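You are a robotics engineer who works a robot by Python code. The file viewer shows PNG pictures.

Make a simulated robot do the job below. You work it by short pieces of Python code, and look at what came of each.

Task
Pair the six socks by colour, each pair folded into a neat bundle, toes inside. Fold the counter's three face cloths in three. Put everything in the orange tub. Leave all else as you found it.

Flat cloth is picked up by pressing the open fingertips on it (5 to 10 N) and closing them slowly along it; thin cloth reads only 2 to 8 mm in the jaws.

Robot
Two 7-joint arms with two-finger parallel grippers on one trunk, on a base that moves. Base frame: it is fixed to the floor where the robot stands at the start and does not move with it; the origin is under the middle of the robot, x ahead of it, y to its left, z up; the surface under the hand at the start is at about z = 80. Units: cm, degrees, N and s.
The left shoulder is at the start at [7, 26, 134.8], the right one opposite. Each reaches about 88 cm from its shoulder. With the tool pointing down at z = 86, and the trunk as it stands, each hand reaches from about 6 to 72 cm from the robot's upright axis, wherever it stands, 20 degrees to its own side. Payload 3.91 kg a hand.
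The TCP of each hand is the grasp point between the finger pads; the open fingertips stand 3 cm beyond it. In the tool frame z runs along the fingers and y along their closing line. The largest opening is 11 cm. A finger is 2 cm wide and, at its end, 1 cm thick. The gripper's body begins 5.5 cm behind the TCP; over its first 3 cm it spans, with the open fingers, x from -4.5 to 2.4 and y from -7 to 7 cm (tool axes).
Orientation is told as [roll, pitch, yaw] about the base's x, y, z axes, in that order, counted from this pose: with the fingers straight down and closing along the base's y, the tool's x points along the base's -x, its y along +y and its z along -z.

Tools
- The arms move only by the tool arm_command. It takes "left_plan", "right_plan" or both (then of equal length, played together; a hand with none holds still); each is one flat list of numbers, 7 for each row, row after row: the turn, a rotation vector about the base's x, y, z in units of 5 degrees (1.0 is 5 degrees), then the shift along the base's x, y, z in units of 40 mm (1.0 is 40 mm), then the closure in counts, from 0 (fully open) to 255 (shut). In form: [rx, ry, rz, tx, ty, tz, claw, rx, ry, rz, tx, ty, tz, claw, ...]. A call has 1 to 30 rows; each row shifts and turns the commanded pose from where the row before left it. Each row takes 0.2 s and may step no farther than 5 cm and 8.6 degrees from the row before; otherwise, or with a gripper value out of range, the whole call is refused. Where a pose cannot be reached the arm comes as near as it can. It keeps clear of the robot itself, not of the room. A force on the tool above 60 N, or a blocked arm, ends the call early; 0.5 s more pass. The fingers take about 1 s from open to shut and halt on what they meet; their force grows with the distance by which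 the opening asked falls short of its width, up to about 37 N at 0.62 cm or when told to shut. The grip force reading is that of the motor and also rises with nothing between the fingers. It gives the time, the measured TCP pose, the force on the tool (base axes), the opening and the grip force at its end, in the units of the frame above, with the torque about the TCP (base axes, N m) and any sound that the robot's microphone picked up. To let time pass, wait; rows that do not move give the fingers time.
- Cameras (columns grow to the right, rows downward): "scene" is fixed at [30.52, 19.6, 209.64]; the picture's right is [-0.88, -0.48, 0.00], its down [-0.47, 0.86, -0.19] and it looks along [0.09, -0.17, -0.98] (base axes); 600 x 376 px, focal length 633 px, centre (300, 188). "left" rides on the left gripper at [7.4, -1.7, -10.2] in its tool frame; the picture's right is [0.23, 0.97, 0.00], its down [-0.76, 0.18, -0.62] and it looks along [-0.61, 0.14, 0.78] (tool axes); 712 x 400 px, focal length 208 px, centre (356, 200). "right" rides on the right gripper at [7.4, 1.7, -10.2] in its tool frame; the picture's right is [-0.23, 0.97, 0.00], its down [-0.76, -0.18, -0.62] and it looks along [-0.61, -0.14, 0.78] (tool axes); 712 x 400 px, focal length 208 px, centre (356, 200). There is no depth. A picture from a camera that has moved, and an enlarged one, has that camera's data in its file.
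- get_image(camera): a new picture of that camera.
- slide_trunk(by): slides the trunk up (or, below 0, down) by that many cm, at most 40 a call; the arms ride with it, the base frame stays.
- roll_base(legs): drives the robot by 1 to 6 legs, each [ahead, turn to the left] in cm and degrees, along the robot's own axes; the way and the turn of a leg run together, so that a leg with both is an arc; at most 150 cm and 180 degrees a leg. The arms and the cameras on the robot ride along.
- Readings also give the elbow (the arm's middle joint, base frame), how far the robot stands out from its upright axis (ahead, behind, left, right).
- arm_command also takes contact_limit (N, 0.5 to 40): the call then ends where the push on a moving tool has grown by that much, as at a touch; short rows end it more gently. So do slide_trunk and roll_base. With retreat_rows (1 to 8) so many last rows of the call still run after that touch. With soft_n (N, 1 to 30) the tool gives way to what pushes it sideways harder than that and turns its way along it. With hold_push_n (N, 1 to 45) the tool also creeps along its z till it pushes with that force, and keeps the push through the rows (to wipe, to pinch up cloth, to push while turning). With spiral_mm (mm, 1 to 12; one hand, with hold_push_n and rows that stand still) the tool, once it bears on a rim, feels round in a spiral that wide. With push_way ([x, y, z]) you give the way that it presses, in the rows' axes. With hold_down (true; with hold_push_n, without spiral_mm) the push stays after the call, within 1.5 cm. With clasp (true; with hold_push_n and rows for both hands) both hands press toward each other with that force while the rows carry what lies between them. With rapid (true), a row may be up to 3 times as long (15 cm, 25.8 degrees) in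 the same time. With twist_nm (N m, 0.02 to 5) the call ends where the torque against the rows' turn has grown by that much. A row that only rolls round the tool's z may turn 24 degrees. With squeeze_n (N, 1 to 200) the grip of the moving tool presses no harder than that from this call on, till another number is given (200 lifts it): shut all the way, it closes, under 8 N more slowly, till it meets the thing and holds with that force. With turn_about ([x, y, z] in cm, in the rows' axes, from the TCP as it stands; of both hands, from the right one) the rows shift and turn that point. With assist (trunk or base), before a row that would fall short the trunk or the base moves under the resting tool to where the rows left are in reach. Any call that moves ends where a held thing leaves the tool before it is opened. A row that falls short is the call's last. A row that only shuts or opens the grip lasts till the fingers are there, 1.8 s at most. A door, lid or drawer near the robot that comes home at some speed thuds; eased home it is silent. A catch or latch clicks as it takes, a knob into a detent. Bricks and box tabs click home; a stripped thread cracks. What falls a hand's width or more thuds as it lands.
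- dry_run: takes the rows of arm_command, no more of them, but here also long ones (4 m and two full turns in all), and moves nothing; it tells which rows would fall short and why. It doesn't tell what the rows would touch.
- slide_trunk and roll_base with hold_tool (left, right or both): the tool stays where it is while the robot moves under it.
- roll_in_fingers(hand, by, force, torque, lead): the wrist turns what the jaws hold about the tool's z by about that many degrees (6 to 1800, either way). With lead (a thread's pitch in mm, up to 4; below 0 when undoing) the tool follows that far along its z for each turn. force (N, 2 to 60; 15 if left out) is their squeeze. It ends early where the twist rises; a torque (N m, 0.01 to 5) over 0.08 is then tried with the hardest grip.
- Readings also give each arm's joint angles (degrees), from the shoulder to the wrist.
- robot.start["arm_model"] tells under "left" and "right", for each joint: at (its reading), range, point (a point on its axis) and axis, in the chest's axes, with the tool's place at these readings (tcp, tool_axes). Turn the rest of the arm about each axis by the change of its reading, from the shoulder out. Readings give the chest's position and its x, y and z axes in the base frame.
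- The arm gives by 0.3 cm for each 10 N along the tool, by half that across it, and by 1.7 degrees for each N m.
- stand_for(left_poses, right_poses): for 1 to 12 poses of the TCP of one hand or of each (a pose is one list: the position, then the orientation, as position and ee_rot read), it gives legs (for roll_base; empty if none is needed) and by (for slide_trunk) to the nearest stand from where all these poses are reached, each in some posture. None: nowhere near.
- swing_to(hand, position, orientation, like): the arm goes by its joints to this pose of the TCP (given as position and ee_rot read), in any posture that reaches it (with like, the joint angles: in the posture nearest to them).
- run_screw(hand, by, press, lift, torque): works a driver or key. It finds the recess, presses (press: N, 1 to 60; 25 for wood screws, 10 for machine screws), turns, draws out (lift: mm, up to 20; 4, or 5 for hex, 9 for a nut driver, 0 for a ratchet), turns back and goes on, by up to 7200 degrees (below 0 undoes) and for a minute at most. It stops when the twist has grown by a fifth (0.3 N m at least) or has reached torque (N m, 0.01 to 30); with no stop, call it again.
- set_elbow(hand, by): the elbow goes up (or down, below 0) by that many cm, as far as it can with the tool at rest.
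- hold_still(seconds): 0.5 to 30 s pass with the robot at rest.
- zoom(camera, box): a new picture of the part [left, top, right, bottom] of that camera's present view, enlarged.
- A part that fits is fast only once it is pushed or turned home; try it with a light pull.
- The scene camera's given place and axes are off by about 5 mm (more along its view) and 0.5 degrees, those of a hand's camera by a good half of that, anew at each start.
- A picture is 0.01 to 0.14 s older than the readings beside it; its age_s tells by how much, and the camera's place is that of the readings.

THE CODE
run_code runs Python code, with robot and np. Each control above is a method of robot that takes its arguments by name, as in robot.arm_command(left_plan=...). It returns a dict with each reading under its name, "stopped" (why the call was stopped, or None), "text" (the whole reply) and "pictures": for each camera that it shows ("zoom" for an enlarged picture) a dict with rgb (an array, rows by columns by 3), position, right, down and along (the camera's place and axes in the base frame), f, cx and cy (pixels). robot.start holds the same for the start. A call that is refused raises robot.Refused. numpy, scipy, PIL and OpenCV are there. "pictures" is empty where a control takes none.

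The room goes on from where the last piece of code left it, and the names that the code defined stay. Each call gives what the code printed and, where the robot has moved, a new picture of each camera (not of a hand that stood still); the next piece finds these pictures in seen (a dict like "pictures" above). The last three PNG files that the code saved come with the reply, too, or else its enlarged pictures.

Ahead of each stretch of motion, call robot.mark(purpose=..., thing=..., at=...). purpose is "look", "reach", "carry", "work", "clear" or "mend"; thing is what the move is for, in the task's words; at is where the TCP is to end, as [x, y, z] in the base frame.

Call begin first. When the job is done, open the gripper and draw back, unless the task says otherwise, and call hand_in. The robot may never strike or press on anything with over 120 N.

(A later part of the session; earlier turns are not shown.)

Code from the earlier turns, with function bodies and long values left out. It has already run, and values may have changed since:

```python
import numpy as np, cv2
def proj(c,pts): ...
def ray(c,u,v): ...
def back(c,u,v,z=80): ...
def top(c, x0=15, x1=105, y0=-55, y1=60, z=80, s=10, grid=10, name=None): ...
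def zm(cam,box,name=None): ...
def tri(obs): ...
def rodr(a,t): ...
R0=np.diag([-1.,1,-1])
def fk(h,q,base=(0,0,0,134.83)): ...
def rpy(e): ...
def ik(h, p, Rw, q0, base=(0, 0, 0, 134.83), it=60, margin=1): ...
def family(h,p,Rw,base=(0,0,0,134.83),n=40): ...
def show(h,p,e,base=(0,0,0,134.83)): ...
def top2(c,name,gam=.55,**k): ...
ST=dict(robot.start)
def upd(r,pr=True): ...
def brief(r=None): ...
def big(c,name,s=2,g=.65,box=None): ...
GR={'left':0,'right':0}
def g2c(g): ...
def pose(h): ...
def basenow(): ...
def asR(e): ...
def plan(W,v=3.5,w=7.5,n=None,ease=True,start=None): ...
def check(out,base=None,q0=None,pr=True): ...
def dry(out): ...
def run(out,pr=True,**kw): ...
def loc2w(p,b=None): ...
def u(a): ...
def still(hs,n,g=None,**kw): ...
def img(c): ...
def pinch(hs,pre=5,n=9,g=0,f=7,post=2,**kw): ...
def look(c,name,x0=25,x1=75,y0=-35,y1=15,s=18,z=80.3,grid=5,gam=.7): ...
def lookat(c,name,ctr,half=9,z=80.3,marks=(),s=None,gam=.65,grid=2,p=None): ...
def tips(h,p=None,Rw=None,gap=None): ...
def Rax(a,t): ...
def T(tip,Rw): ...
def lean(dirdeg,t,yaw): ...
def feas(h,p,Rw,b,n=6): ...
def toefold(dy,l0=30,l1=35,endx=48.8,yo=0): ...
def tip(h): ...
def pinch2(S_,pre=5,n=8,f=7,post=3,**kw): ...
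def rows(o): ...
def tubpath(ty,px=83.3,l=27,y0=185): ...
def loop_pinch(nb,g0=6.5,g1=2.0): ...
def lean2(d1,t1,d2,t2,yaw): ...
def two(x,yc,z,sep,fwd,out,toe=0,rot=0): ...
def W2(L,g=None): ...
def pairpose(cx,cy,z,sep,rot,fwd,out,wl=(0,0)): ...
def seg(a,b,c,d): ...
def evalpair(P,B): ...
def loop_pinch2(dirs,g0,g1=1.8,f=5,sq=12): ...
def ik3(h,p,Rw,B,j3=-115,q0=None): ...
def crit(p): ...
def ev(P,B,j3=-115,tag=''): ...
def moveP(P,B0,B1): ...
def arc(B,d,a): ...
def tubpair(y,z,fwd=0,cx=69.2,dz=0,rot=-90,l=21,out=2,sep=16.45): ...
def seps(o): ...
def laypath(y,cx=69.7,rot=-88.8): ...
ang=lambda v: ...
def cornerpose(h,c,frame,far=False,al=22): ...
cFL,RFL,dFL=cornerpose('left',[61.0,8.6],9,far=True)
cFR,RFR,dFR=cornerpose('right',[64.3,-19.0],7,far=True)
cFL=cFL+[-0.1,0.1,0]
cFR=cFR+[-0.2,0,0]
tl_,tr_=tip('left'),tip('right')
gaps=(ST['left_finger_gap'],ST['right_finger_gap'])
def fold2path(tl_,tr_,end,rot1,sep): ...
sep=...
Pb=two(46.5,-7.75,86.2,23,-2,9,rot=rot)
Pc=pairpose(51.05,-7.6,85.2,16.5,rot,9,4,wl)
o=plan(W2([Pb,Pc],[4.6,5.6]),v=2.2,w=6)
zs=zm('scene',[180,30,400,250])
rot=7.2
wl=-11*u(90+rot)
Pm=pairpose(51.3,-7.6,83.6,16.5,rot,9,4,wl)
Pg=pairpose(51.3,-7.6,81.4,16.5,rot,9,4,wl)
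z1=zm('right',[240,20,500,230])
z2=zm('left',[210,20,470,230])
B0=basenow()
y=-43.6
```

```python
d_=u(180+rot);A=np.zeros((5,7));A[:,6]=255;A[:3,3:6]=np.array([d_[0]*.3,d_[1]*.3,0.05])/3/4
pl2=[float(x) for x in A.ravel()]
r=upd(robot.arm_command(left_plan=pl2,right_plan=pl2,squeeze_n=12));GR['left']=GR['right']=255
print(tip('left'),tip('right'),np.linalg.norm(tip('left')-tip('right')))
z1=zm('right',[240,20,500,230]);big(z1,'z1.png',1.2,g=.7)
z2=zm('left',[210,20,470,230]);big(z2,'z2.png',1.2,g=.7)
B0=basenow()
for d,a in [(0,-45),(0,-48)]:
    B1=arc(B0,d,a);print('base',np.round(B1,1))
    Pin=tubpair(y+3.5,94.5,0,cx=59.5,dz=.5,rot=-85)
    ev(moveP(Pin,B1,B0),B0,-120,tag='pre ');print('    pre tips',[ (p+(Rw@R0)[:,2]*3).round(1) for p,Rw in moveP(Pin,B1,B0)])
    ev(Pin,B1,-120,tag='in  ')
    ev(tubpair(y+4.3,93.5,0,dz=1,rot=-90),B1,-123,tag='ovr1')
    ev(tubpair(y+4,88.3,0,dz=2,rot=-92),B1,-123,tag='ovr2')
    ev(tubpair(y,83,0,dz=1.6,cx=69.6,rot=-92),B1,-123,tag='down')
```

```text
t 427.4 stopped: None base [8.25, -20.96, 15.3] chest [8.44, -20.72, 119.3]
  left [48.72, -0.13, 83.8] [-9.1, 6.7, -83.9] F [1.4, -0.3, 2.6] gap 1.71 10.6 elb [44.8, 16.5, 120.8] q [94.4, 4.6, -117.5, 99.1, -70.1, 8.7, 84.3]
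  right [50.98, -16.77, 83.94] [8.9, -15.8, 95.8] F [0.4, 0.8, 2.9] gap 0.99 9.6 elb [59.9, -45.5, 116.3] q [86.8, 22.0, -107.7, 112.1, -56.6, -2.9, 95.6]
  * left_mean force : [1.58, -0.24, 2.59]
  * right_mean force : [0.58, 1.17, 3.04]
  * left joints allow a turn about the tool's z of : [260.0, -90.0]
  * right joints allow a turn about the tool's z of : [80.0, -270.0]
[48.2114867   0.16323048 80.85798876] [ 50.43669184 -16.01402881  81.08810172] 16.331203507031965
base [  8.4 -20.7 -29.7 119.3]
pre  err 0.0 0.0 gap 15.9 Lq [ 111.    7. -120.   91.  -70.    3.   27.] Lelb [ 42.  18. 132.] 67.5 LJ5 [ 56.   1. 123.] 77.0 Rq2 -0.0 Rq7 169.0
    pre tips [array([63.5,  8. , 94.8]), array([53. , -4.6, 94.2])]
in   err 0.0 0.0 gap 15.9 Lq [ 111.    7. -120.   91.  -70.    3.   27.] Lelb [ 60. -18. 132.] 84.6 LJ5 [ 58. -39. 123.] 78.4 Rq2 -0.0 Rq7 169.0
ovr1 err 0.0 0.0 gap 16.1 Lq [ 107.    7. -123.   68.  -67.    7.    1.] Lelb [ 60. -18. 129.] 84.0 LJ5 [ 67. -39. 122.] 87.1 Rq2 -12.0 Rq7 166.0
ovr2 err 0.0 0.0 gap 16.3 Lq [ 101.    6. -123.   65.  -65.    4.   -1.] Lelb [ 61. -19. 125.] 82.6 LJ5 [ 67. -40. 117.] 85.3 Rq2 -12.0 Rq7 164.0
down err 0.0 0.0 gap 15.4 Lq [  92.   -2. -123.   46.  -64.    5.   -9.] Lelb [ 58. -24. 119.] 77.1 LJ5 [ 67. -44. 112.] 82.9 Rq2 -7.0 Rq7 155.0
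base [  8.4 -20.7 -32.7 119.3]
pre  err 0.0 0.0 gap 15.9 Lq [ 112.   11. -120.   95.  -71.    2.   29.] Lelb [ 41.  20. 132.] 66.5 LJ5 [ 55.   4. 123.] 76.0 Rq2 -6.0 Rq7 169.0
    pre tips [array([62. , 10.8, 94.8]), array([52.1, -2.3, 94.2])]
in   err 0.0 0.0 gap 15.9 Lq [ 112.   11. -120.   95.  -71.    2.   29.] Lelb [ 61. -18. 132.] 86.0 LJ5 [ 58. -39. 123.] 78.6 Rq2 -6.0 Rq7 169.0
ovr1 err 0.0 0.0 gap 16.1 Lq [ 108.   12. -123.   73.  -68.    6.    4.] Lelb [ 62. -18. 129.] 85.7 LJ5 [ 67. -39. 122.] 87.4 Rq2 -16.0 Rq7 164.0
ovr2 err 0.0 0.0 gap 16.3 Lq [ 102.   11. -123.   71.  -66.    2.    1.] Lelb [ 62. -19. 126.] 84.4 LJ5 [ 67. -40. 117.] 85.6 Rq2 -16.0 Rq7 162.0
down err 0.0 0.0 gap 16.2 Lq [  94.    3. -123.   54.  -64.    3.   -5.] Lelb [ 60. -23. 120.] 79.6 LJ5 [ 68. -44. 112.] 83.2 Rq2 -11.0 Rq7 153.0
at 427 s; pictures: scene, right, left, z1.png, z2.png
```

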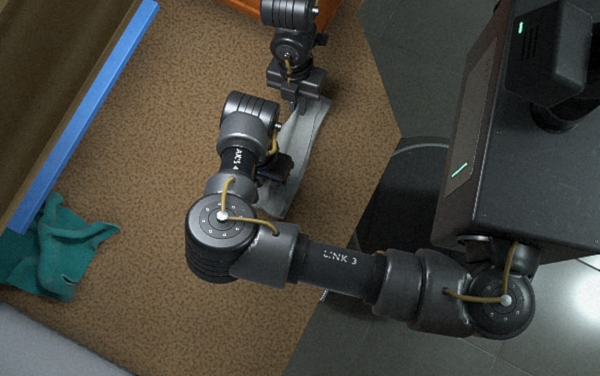

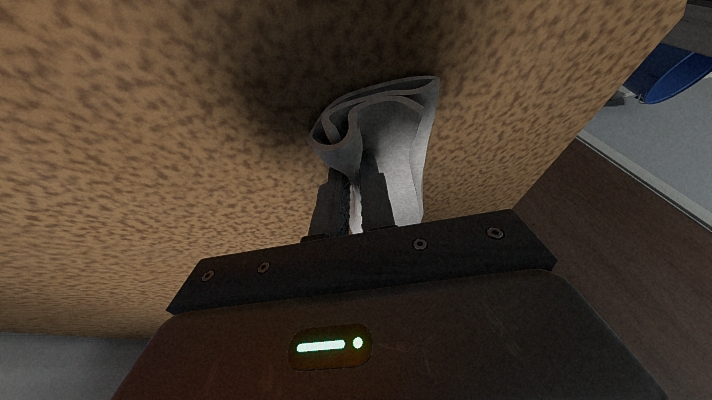

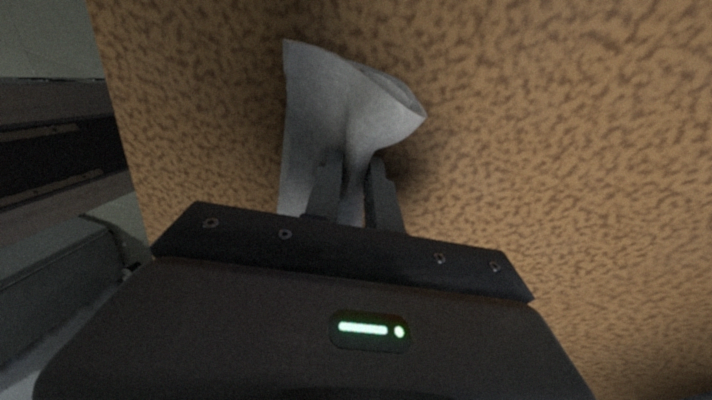

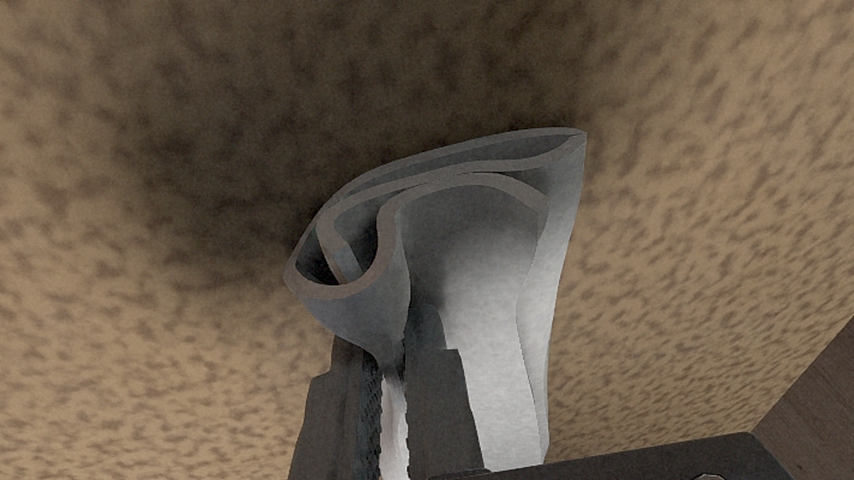

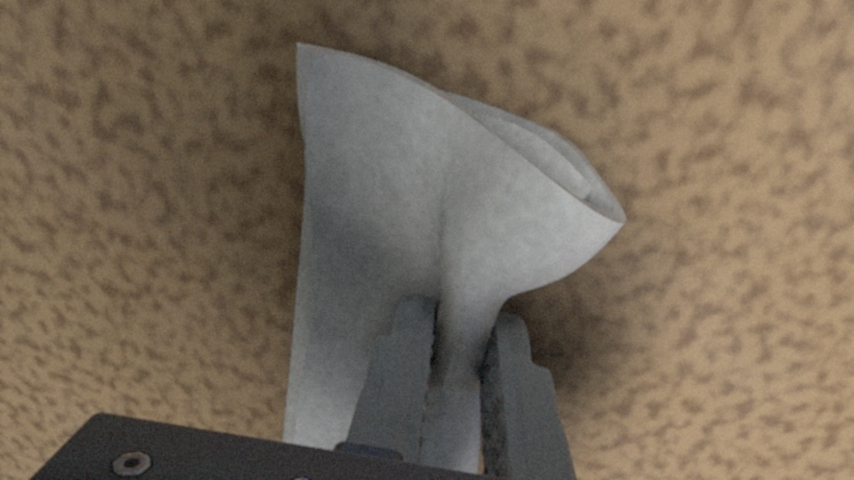

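```python
B0=basenow();B1=arc(B0,0,-45);sp=16.35
Pin=tubpair(y+3.5,94.5,0,cx=58,dz=.5,rot=-81,sep=sp)
Ppre=moveP(Pin,B1,B0)
P1=pairpose(48.6,-7.6,86,sp,rot,6,3,-12*u(90+rot))
P2=pairpose(52,-3.5,92.5,sp,-14,2,3,-16*u(76))
robot.mark(purpose='carry',thing='folded white face cloth',at=[60,-43.5,85])
o=plan(W2([P1,P2,Ppre]),v=2.6,w=7)
check(o);print(seps(o))
d_=robot.dry_run(**{h+'_plan':[float(x) for x in rows(v_).ravel()] for h,v_ in o.items()})['text'];print(d_)
if 'every row' in d_:
    r=run(o)
    p,Rw=pose('left');cam=p+Rw@R0@[7.4,-1.7,-10.2];print('cam radius',np.linalg.norm(cam[:2]-B0[:2]),cam)
    z1=zm('right',[200,20,520,260]);big(z1,'z1.png',1.2,g=.7)
    z2=zm('left',[200,20,520,260]);big(z2,'z2.png',1.2,g=.7)
```

```text
left rows 11 maxerr 0.0 elbow max [ 45.  18. 133.] min [ 42.  17. 121.] wrist max [ 55.   0. 123.] end q [ 113.    7. -121.   96.  -69.    3.   35.]
right rows 11 maxerr 0.0 elbow max [ 60. -33. 128.] min [ 57. -45. 116.] wrist max [ 56. -13. 122.] end q [ 104.    2. -101.  117.  -72.  -15.  166.]
[16.3 16.4 16.4 16.3 16.2 16.2 16.3 16.4 16.4 16.3 16.3 16.4]
every row is in reach
t 430.1 stopped: None base [8.25, -20.96, 15.3] chest [8.43, -20.71, 119.36]
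  left [61.23, 6.63, 97.53] [3.4, 19.0, -125.3] F [-1.0, -0.7, -0.1] gap 1.17 10.3 elb [42.0, 17.0, 133.2] q [114.0, 6.3, -123.1, 96.2, -66.4, 3.4, 35.8]
  right [51.5, -6.81, 96.88] [-3.1, -22.3, 54.7] F [0.3, 1.2, -0.1] gap 0.78 16.9 elb [57.2, -32.7, 127.99] q [104.1, 2.1, -101.3, 117.1, -71.5, -14.6, 165.7]
  * left joints allow a turn about the tool's z of : [210.0, -140.0]
  * right joints allow a turn about the tool's z of : [0.0, -340.0]
cam radius 61.81248750246477 [ 61.49788055  10.99190507 109.47119023]
at 431 s; pictures: scene, right, left, z1.png, z2.png
```

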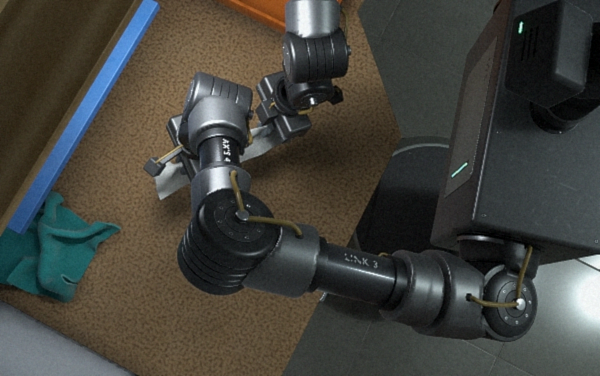

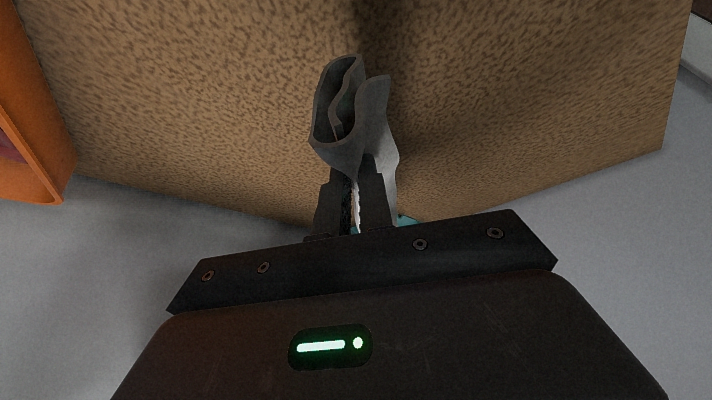

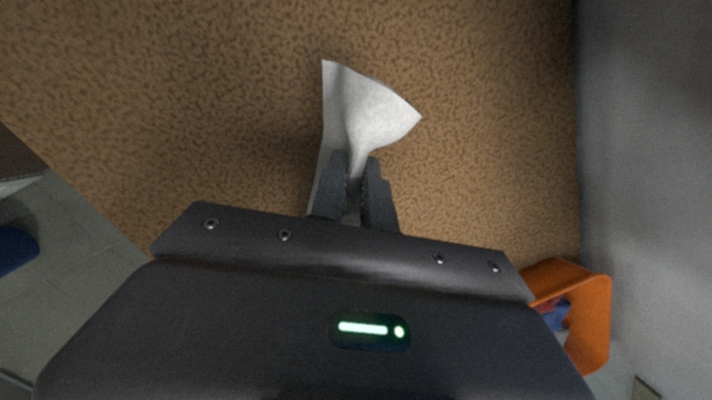

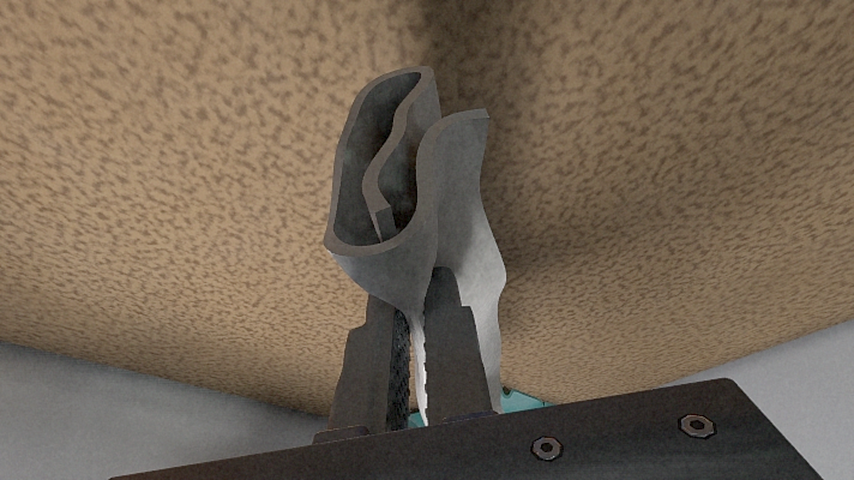

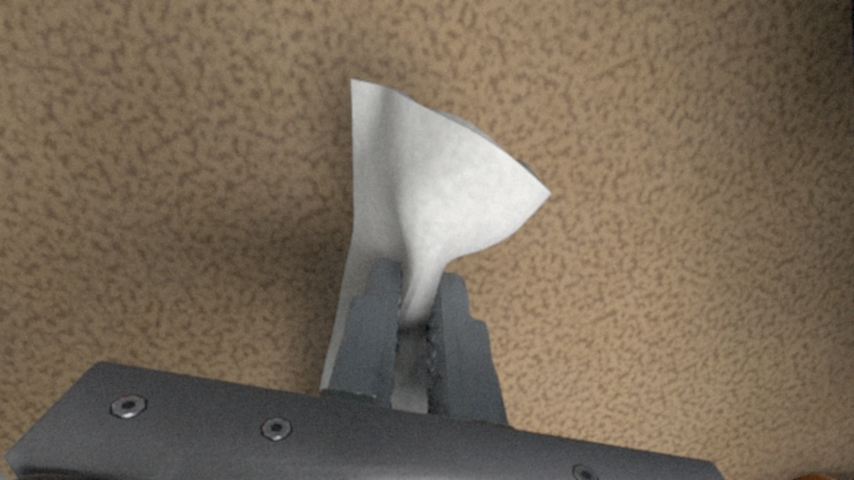

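```python
r=upd(robot.roll_base(legs=[[0,-45]]))
print(tip('left'),tip('right'))
pl=img('left');pr_=img('right')
lookat('left','l2.png',(68,-43),half=16,z=81.5,p=pl,s=28)
lookat('right','r2.png',(66,-43),half=16,z=81.5,p=pr_,s=28)
```

```text
t 433.3 stopped: None base [8.53, -21.1, -29.6] chest [8.43, -20.68, 119.35]
  left [65.1, -38.64, 97.52] [3.3, 18.8, -170.2] F [-0.9, 0.0, 0.1] gap 1.02 12.7 elb [58.8, -17.7, 133.2] q [113.9, 6.3, -123.0, 96.0, -66.5, 3.6, 35.7]
  right [48.78, -41.31, 96.86] [-3.2, -22.2, 9.5] F [1.2, 1.1, -0.5] gap 0.78 16.5 elb [34.5, -63.6, 128.0] q [104.1, 2.1, -101.3, 116.9, -71.6, -14.6, 165.9]
[ 66.08050358 -38.64588696  94.68476137] [ 49.92387321 -41.2883744   94.0867192 ]
at 434 s; pictures: scene, right, left, l2.png, r2.png
```

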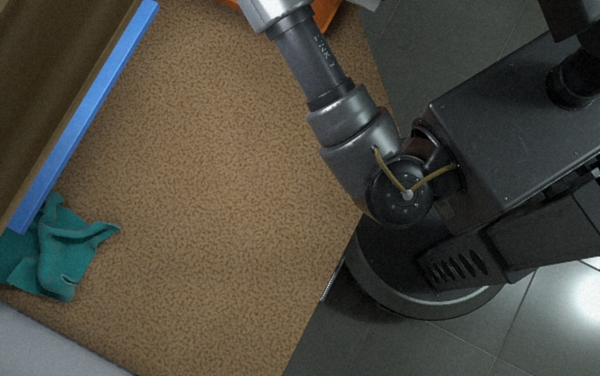

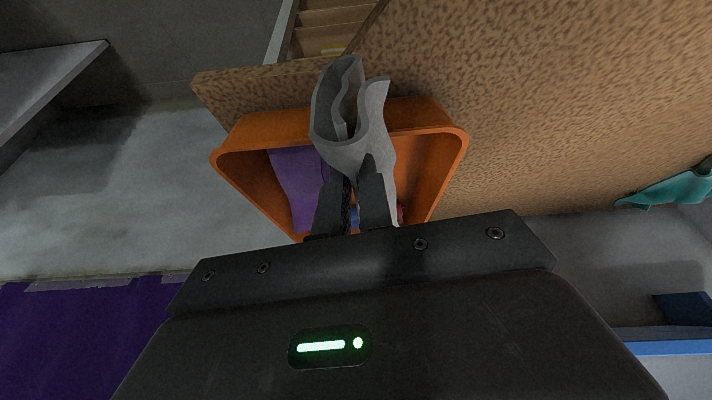

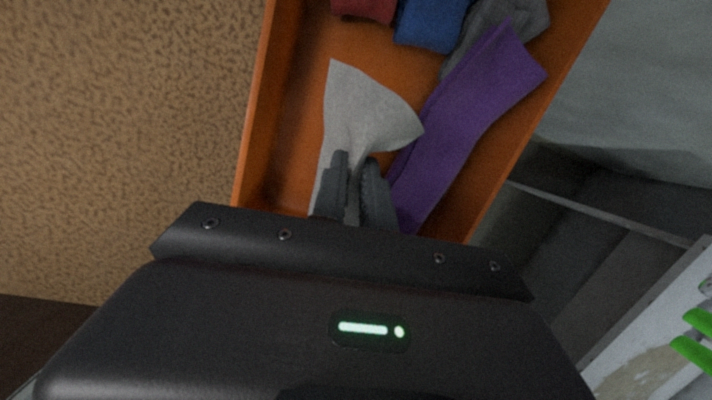

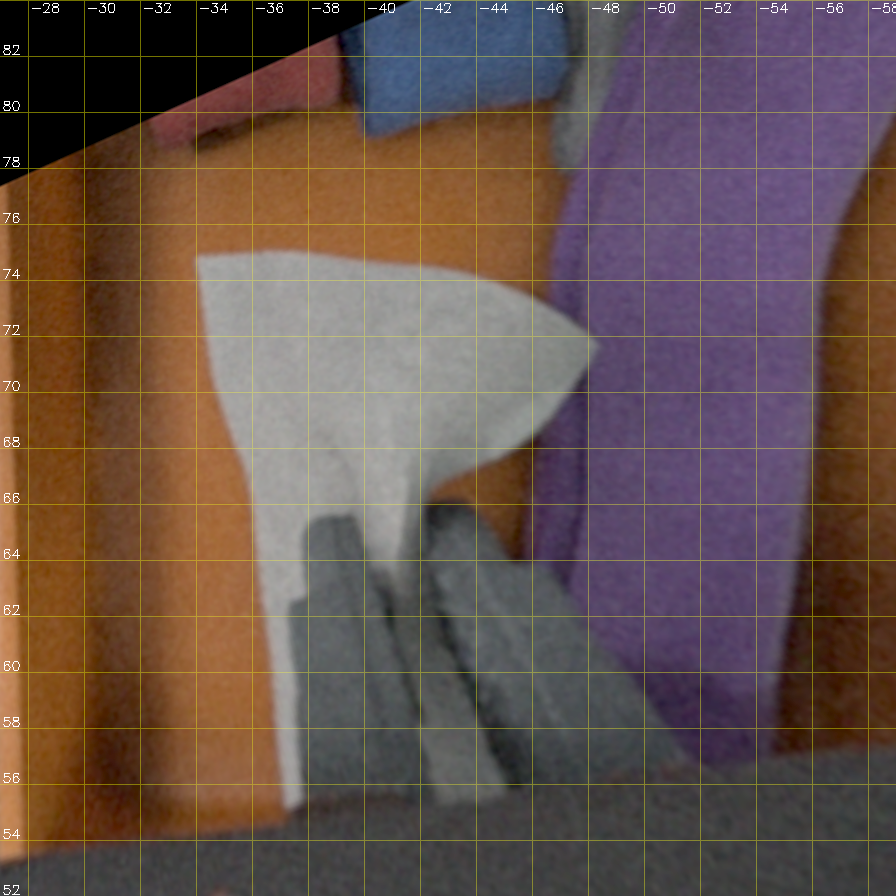

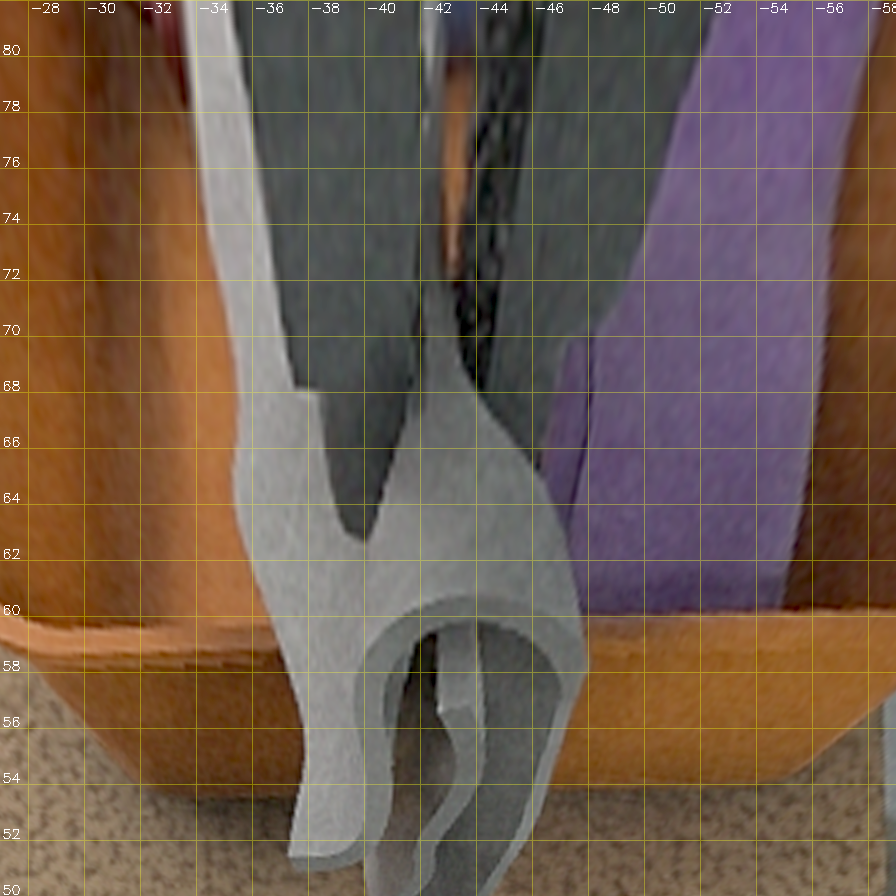

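```python
y=-43.2;k=dict(cx=69.6,rot=-93,sep=sp)
Lp=[tubpair(y+3.9,93.8,0,cx=68.2,rot=-88,dz=1,sep=sp),tubpair(y+3.9,88.9,0,dz=2,**k),tubpair(y+2.0,87.0,0,dz=2,**k),tubpair(y+.3,84.8,1,dz=1.8,**k),tubpair(y,83.3,1,dz=1.4,**k)]
o=plan(W2(Lp),v=1.9,w=6)
check(o);print(seps(o))
d_=robot.dry_run(**{h+'_plan':[float(x) for x in rows(v_).ravel()] for h,v_ in o.items()})['text'];print(d_)
if 'every row' in d_:
    r=run(o)
    z1=zm('right',[200,20,520,260]);big(z1,'z1.png',1.3,g=.6)
    z2=zm('left',[200,20,520,260]);big(z2,'z2.png',1.3,g=.65)
    lookat('right','r2.png',(68,-42),half=10,z=82,p=z1,s=35)
```

```text
left rows 14 maxerr 0.02 elbow max [ 60. -17. 133.] min [ 57. -25. 121.] wrist max [ 67. -38. 123.] end q [  96.   -5. -138.   50.  -55.   15.    0.]
right rows 14 maxerr 0.02 elbow max [ 38. -58. 128.] min [ 35. -64. 118.] wrist max [ 52. -40. 122.] end q [  90.   -3. -110.   83.  -57.  -17.  148.]
[16.4 16.4 16.4 16.4 16.4 16.4 16.4 16.3 16.3 16.3 16.4 16.3 16.4 16.3
 16.3]
every row is in reach
t 437.0 stopped: None base [8.53, -21.1, -29.6] chest [8.41, -20.7, 119.2]
  left [76.75, -43.62, 86.87] [-2.0, 19.1, 176.7] F [-1.1, 0.2, 0.2] gap 1.02 12.1 elb [57.9, -24.1, 119.8] q [93.7, -3.1, -127.4, 47.6, -62.3, 8.1, -6.9]
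  right [60.32, -42.77, 85.37] [2.1, -23.1, -3.2] F [0.9, 0.9, 0.1] gap 0.78 16.7 elb [36.8, -61.0, 117.9] q [89.5, -3.2, -109.2, 82.8, -57.2, -17.0, 147.8]
  * left joints allow a turn about the tool's z of : [180.0, -340.0]
  * right joints allow a turn about the tool's z of : [40.0, -340.0]
at 437 s; pictures: scene, right, left, z1.png, z2.png, r2.png
```

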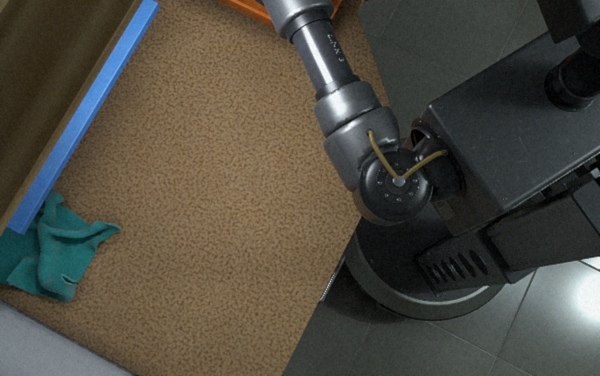

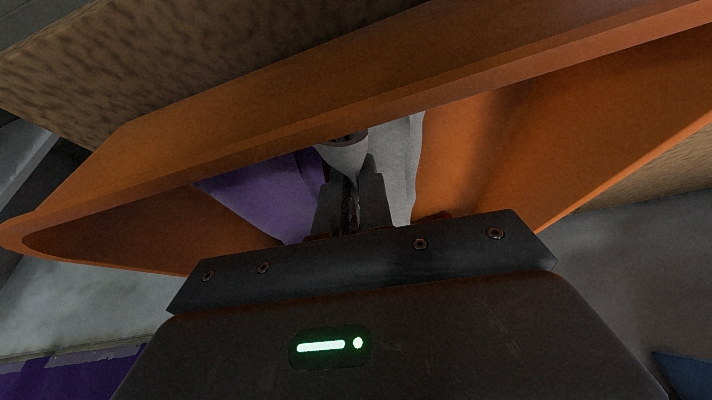

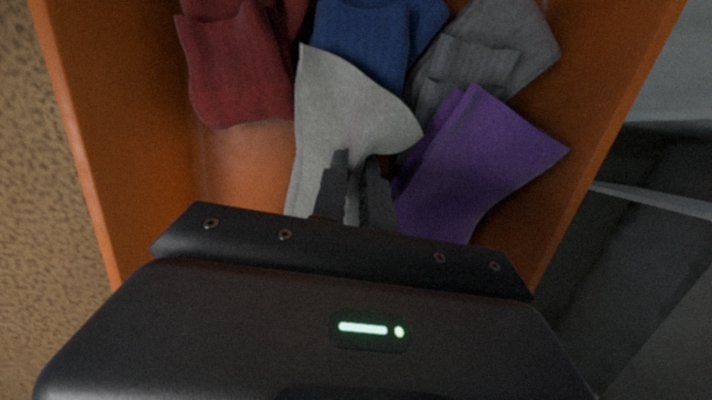

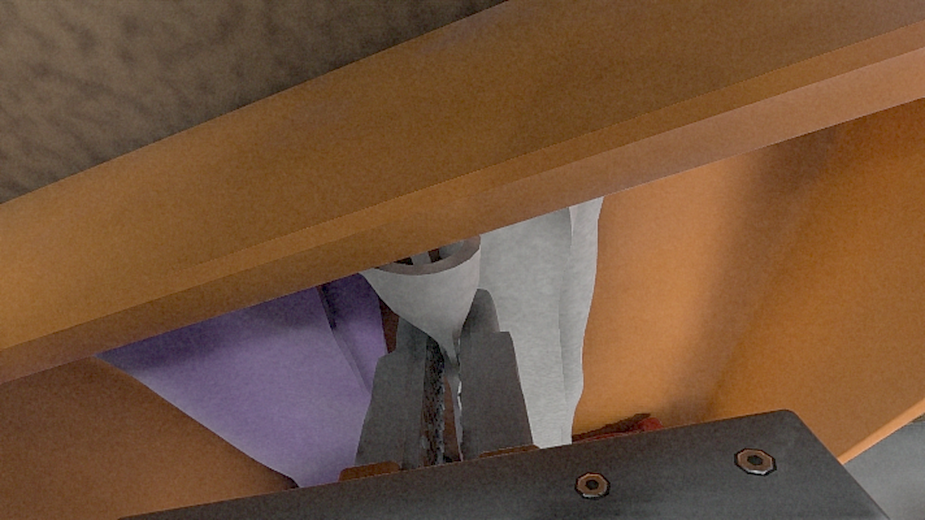

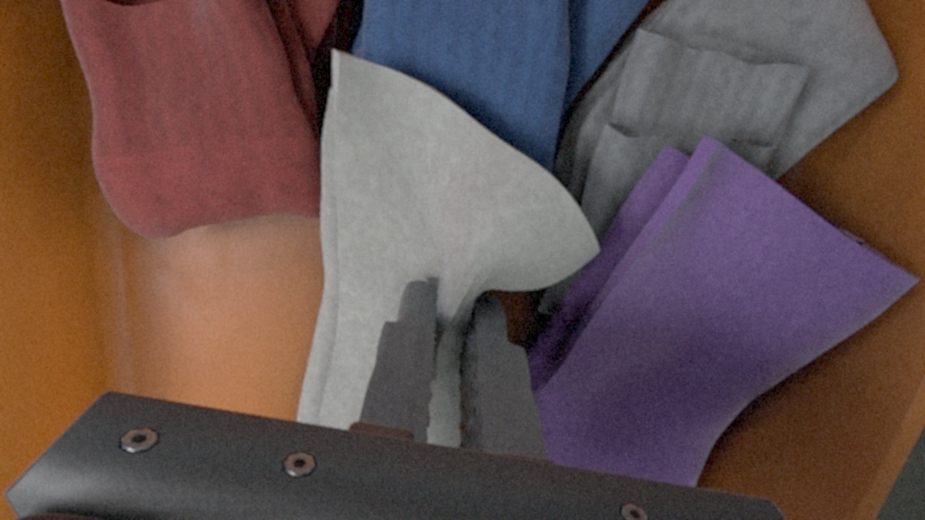

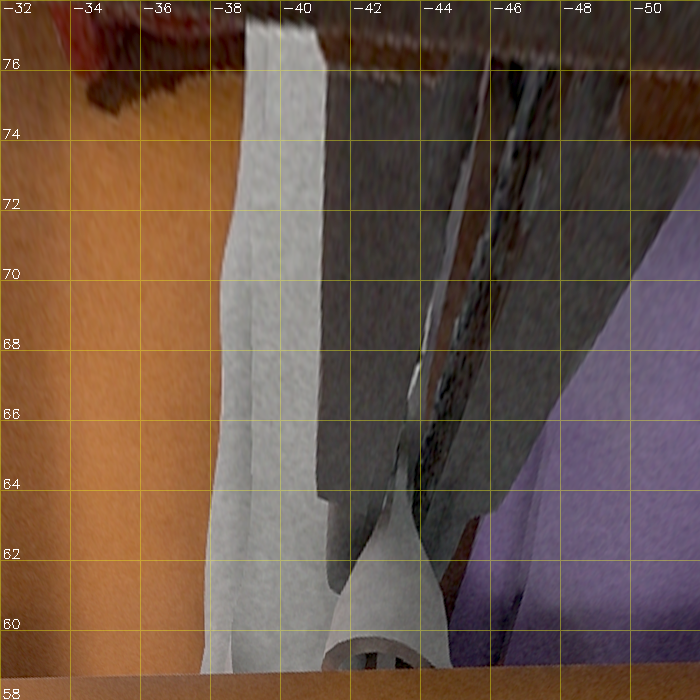

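```python
robot.mark(purpose='clear',thing='folded white face cloth',at=[48,-42,94])
r=run(plan(W2([tubpair(y,83.7,1,dz=1.2,**k)],[5.0]),n=4,ease=False),pr=False,squeeze_n=200)
Lp=[tubpair(y,88.8,1,dz=1.0,cx=68,rot=-92,sep=sp),tubpair(y+.5,91.5,0,cx=62.5,rot=-84,sep=17.5,l=19),tubpair(y+.5,91.5,0,dz=0,cx=57.5,rot=-72,sep=19,l=15,out=3)]
o=plan(W2(Lp,[5,4.6,4.2]),v=2.6);check(o);dry(o)
r=run(o)
pr_=img('right');big(pr_,'r.png',2,g=.55)
pl=img('left');big(pl,'l.png',2)
zt=zm('scene',[20,185,140,305]);lookat('scene','t.png',(79,32),half=12,z=80.5,p=zt,gam=.55)
```

```text
left rows 9 maxerr 0.01 elbow max [ 61. -17. 126.] min [ 58. -24. 120.] wrist max [ 67. -39. 121.] end q [ 102.   10. -110.   86.  -76.    2.   33.]
right rows 9 maxerr 0.01 elbow max [ 37. -61. 126.] min [ 33. -67. 118.] wrist max [ 52. -44. 120.] end q [ 102.    9. -104.  117.  -69.  -12.  150.]
dry: every row is in reach
t 440.5 stopped: None base [8.53, -21.1, -29.6] chest [8.44, -20.71, 119.33]
  left [65.94, -39.71, 94.43] [4.6, 11.2, -161.7] F [0.0, 0.3, 0.4] gap 4.11 0.2 elb [60.9, -17.0, 128.0] q [105.3, 9.0, -115.5, 86.9, -70.4, 4.5, 34.6]
  right [47.5, -45.66, 94.32] [-4.6, -16.9, 18.6] F [0.0, 0.6, -0.5] gap 4.26 0.0 elb [32.7, -67.5, 126.4] q [101.8, 8.5, -104.2, 116.7, -69.1, -11.9, 149.6]
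  * left joints allow a turn about the tool's z of : [220.0, -140.0]
  * right joints allow a turn about the tool's z of : [20.0, -330.0]
at 441 s; pictures: scene, right, left, r.png, l.png, t.png
```

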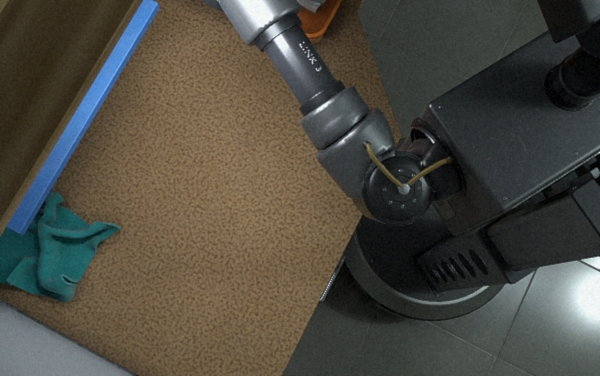

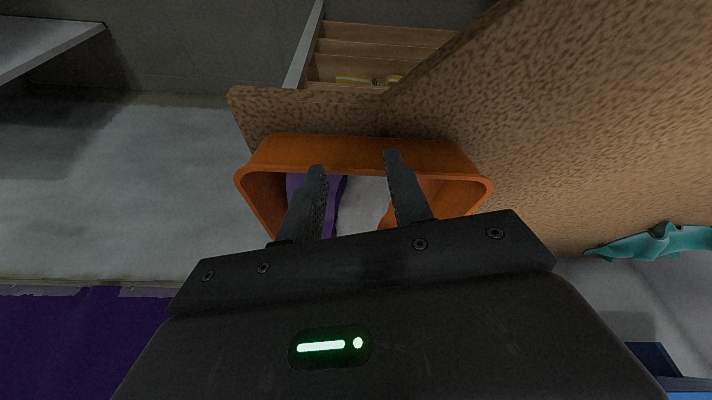

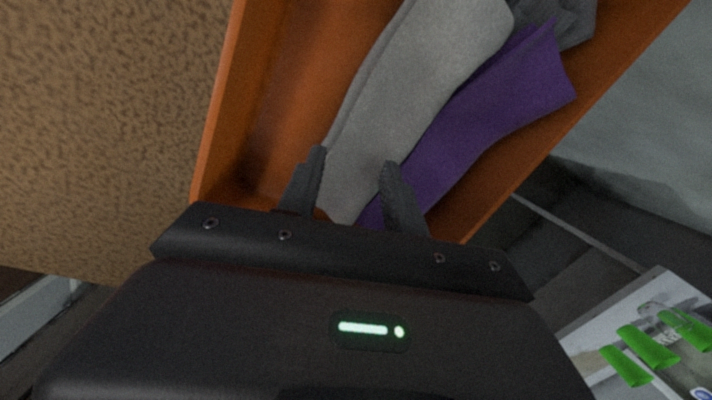

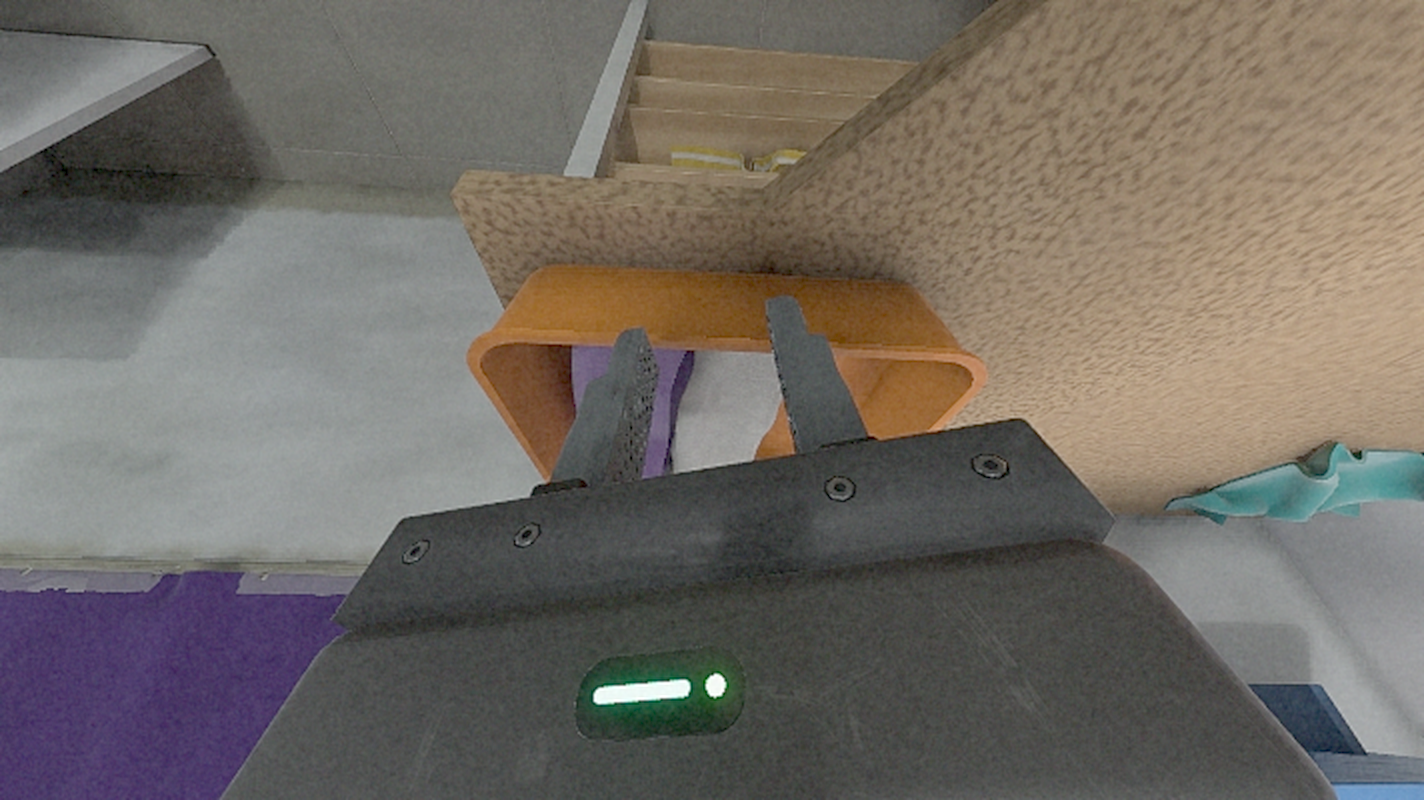

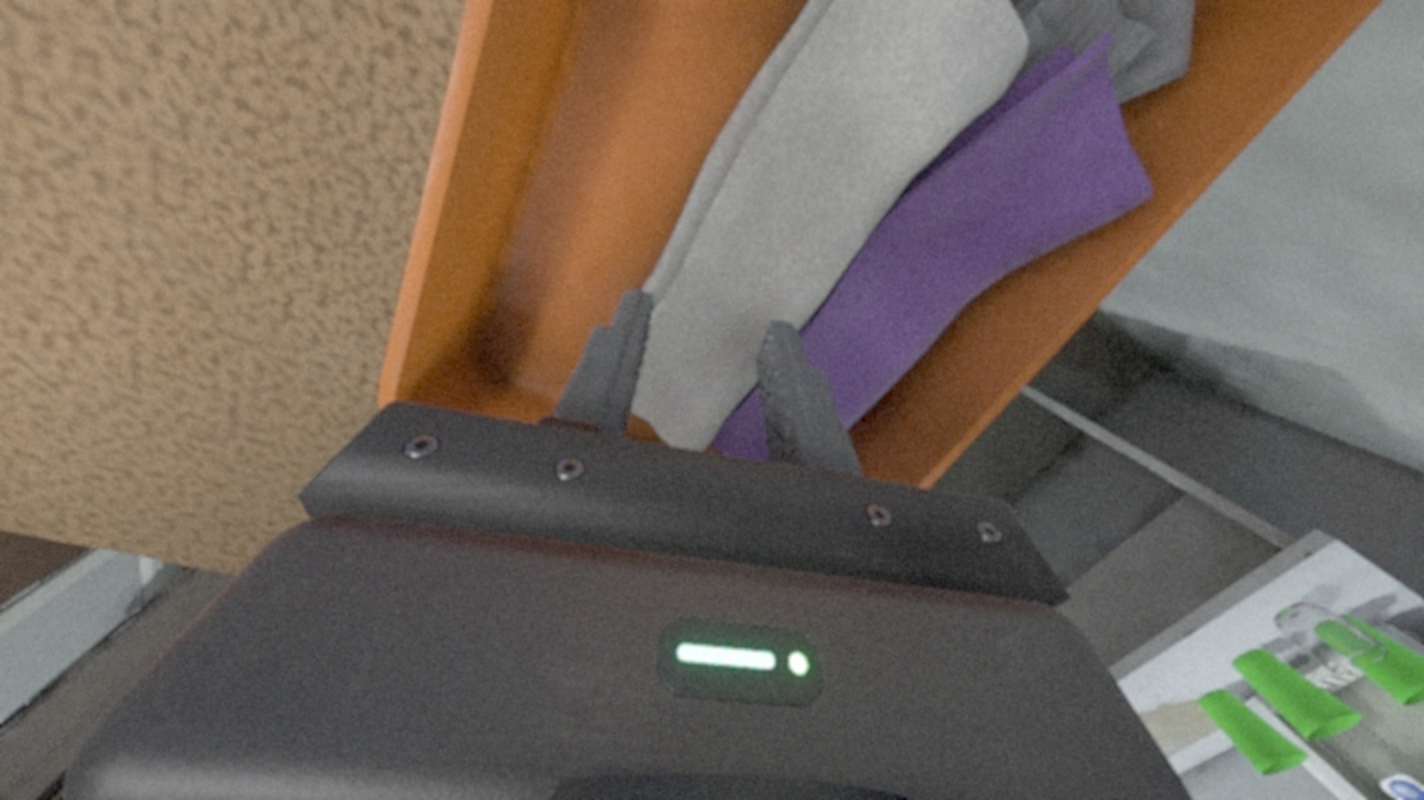

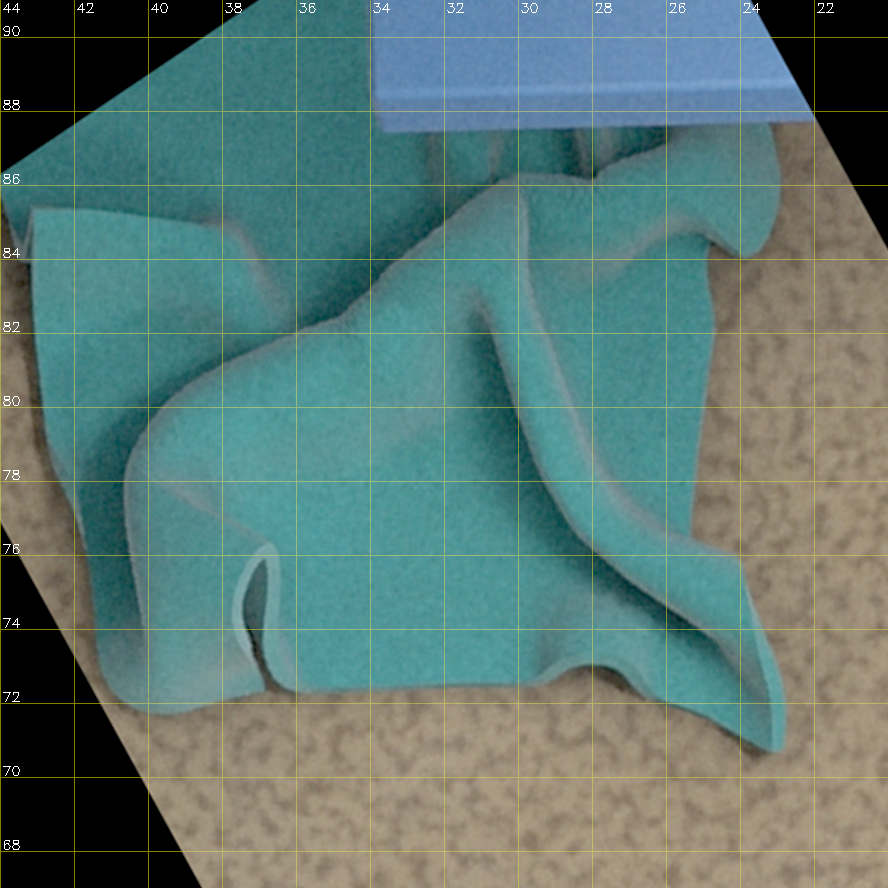

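```python
import inspect
print(basenow())
print(ST.keys())
```

```text
(8.44, -20.71, -29.6, 119.33)
dict_keys(['stopped', 'text', 'time', 'left_position', 'left_ee_rot', 'left_contact_force', 'left_ft_torque', 'left_finger_gap', 'left_gripper_force', 'left_joint angles', 'left_elbow', 'right_position', 'right_ee_rot', 'right_contact_force', 'right_ft_torque', 'right_finger_gap', 'right_gripper_force', 'right_joint angles', 'right_elbow', 'trunk travel left (down, up)', 'robot x, y, heading', 'stands out', 'chest position', 'chest axes', 'pictures', 'arm_model', "left joints allow a turn about the tool's z of", "right joints allow a turn about the tool's z of", 'left_mean force', 'right_mean force', 'stopped in row 10 (left hand)'])
at 441 s; pictures: none, as the robot has not moved
```

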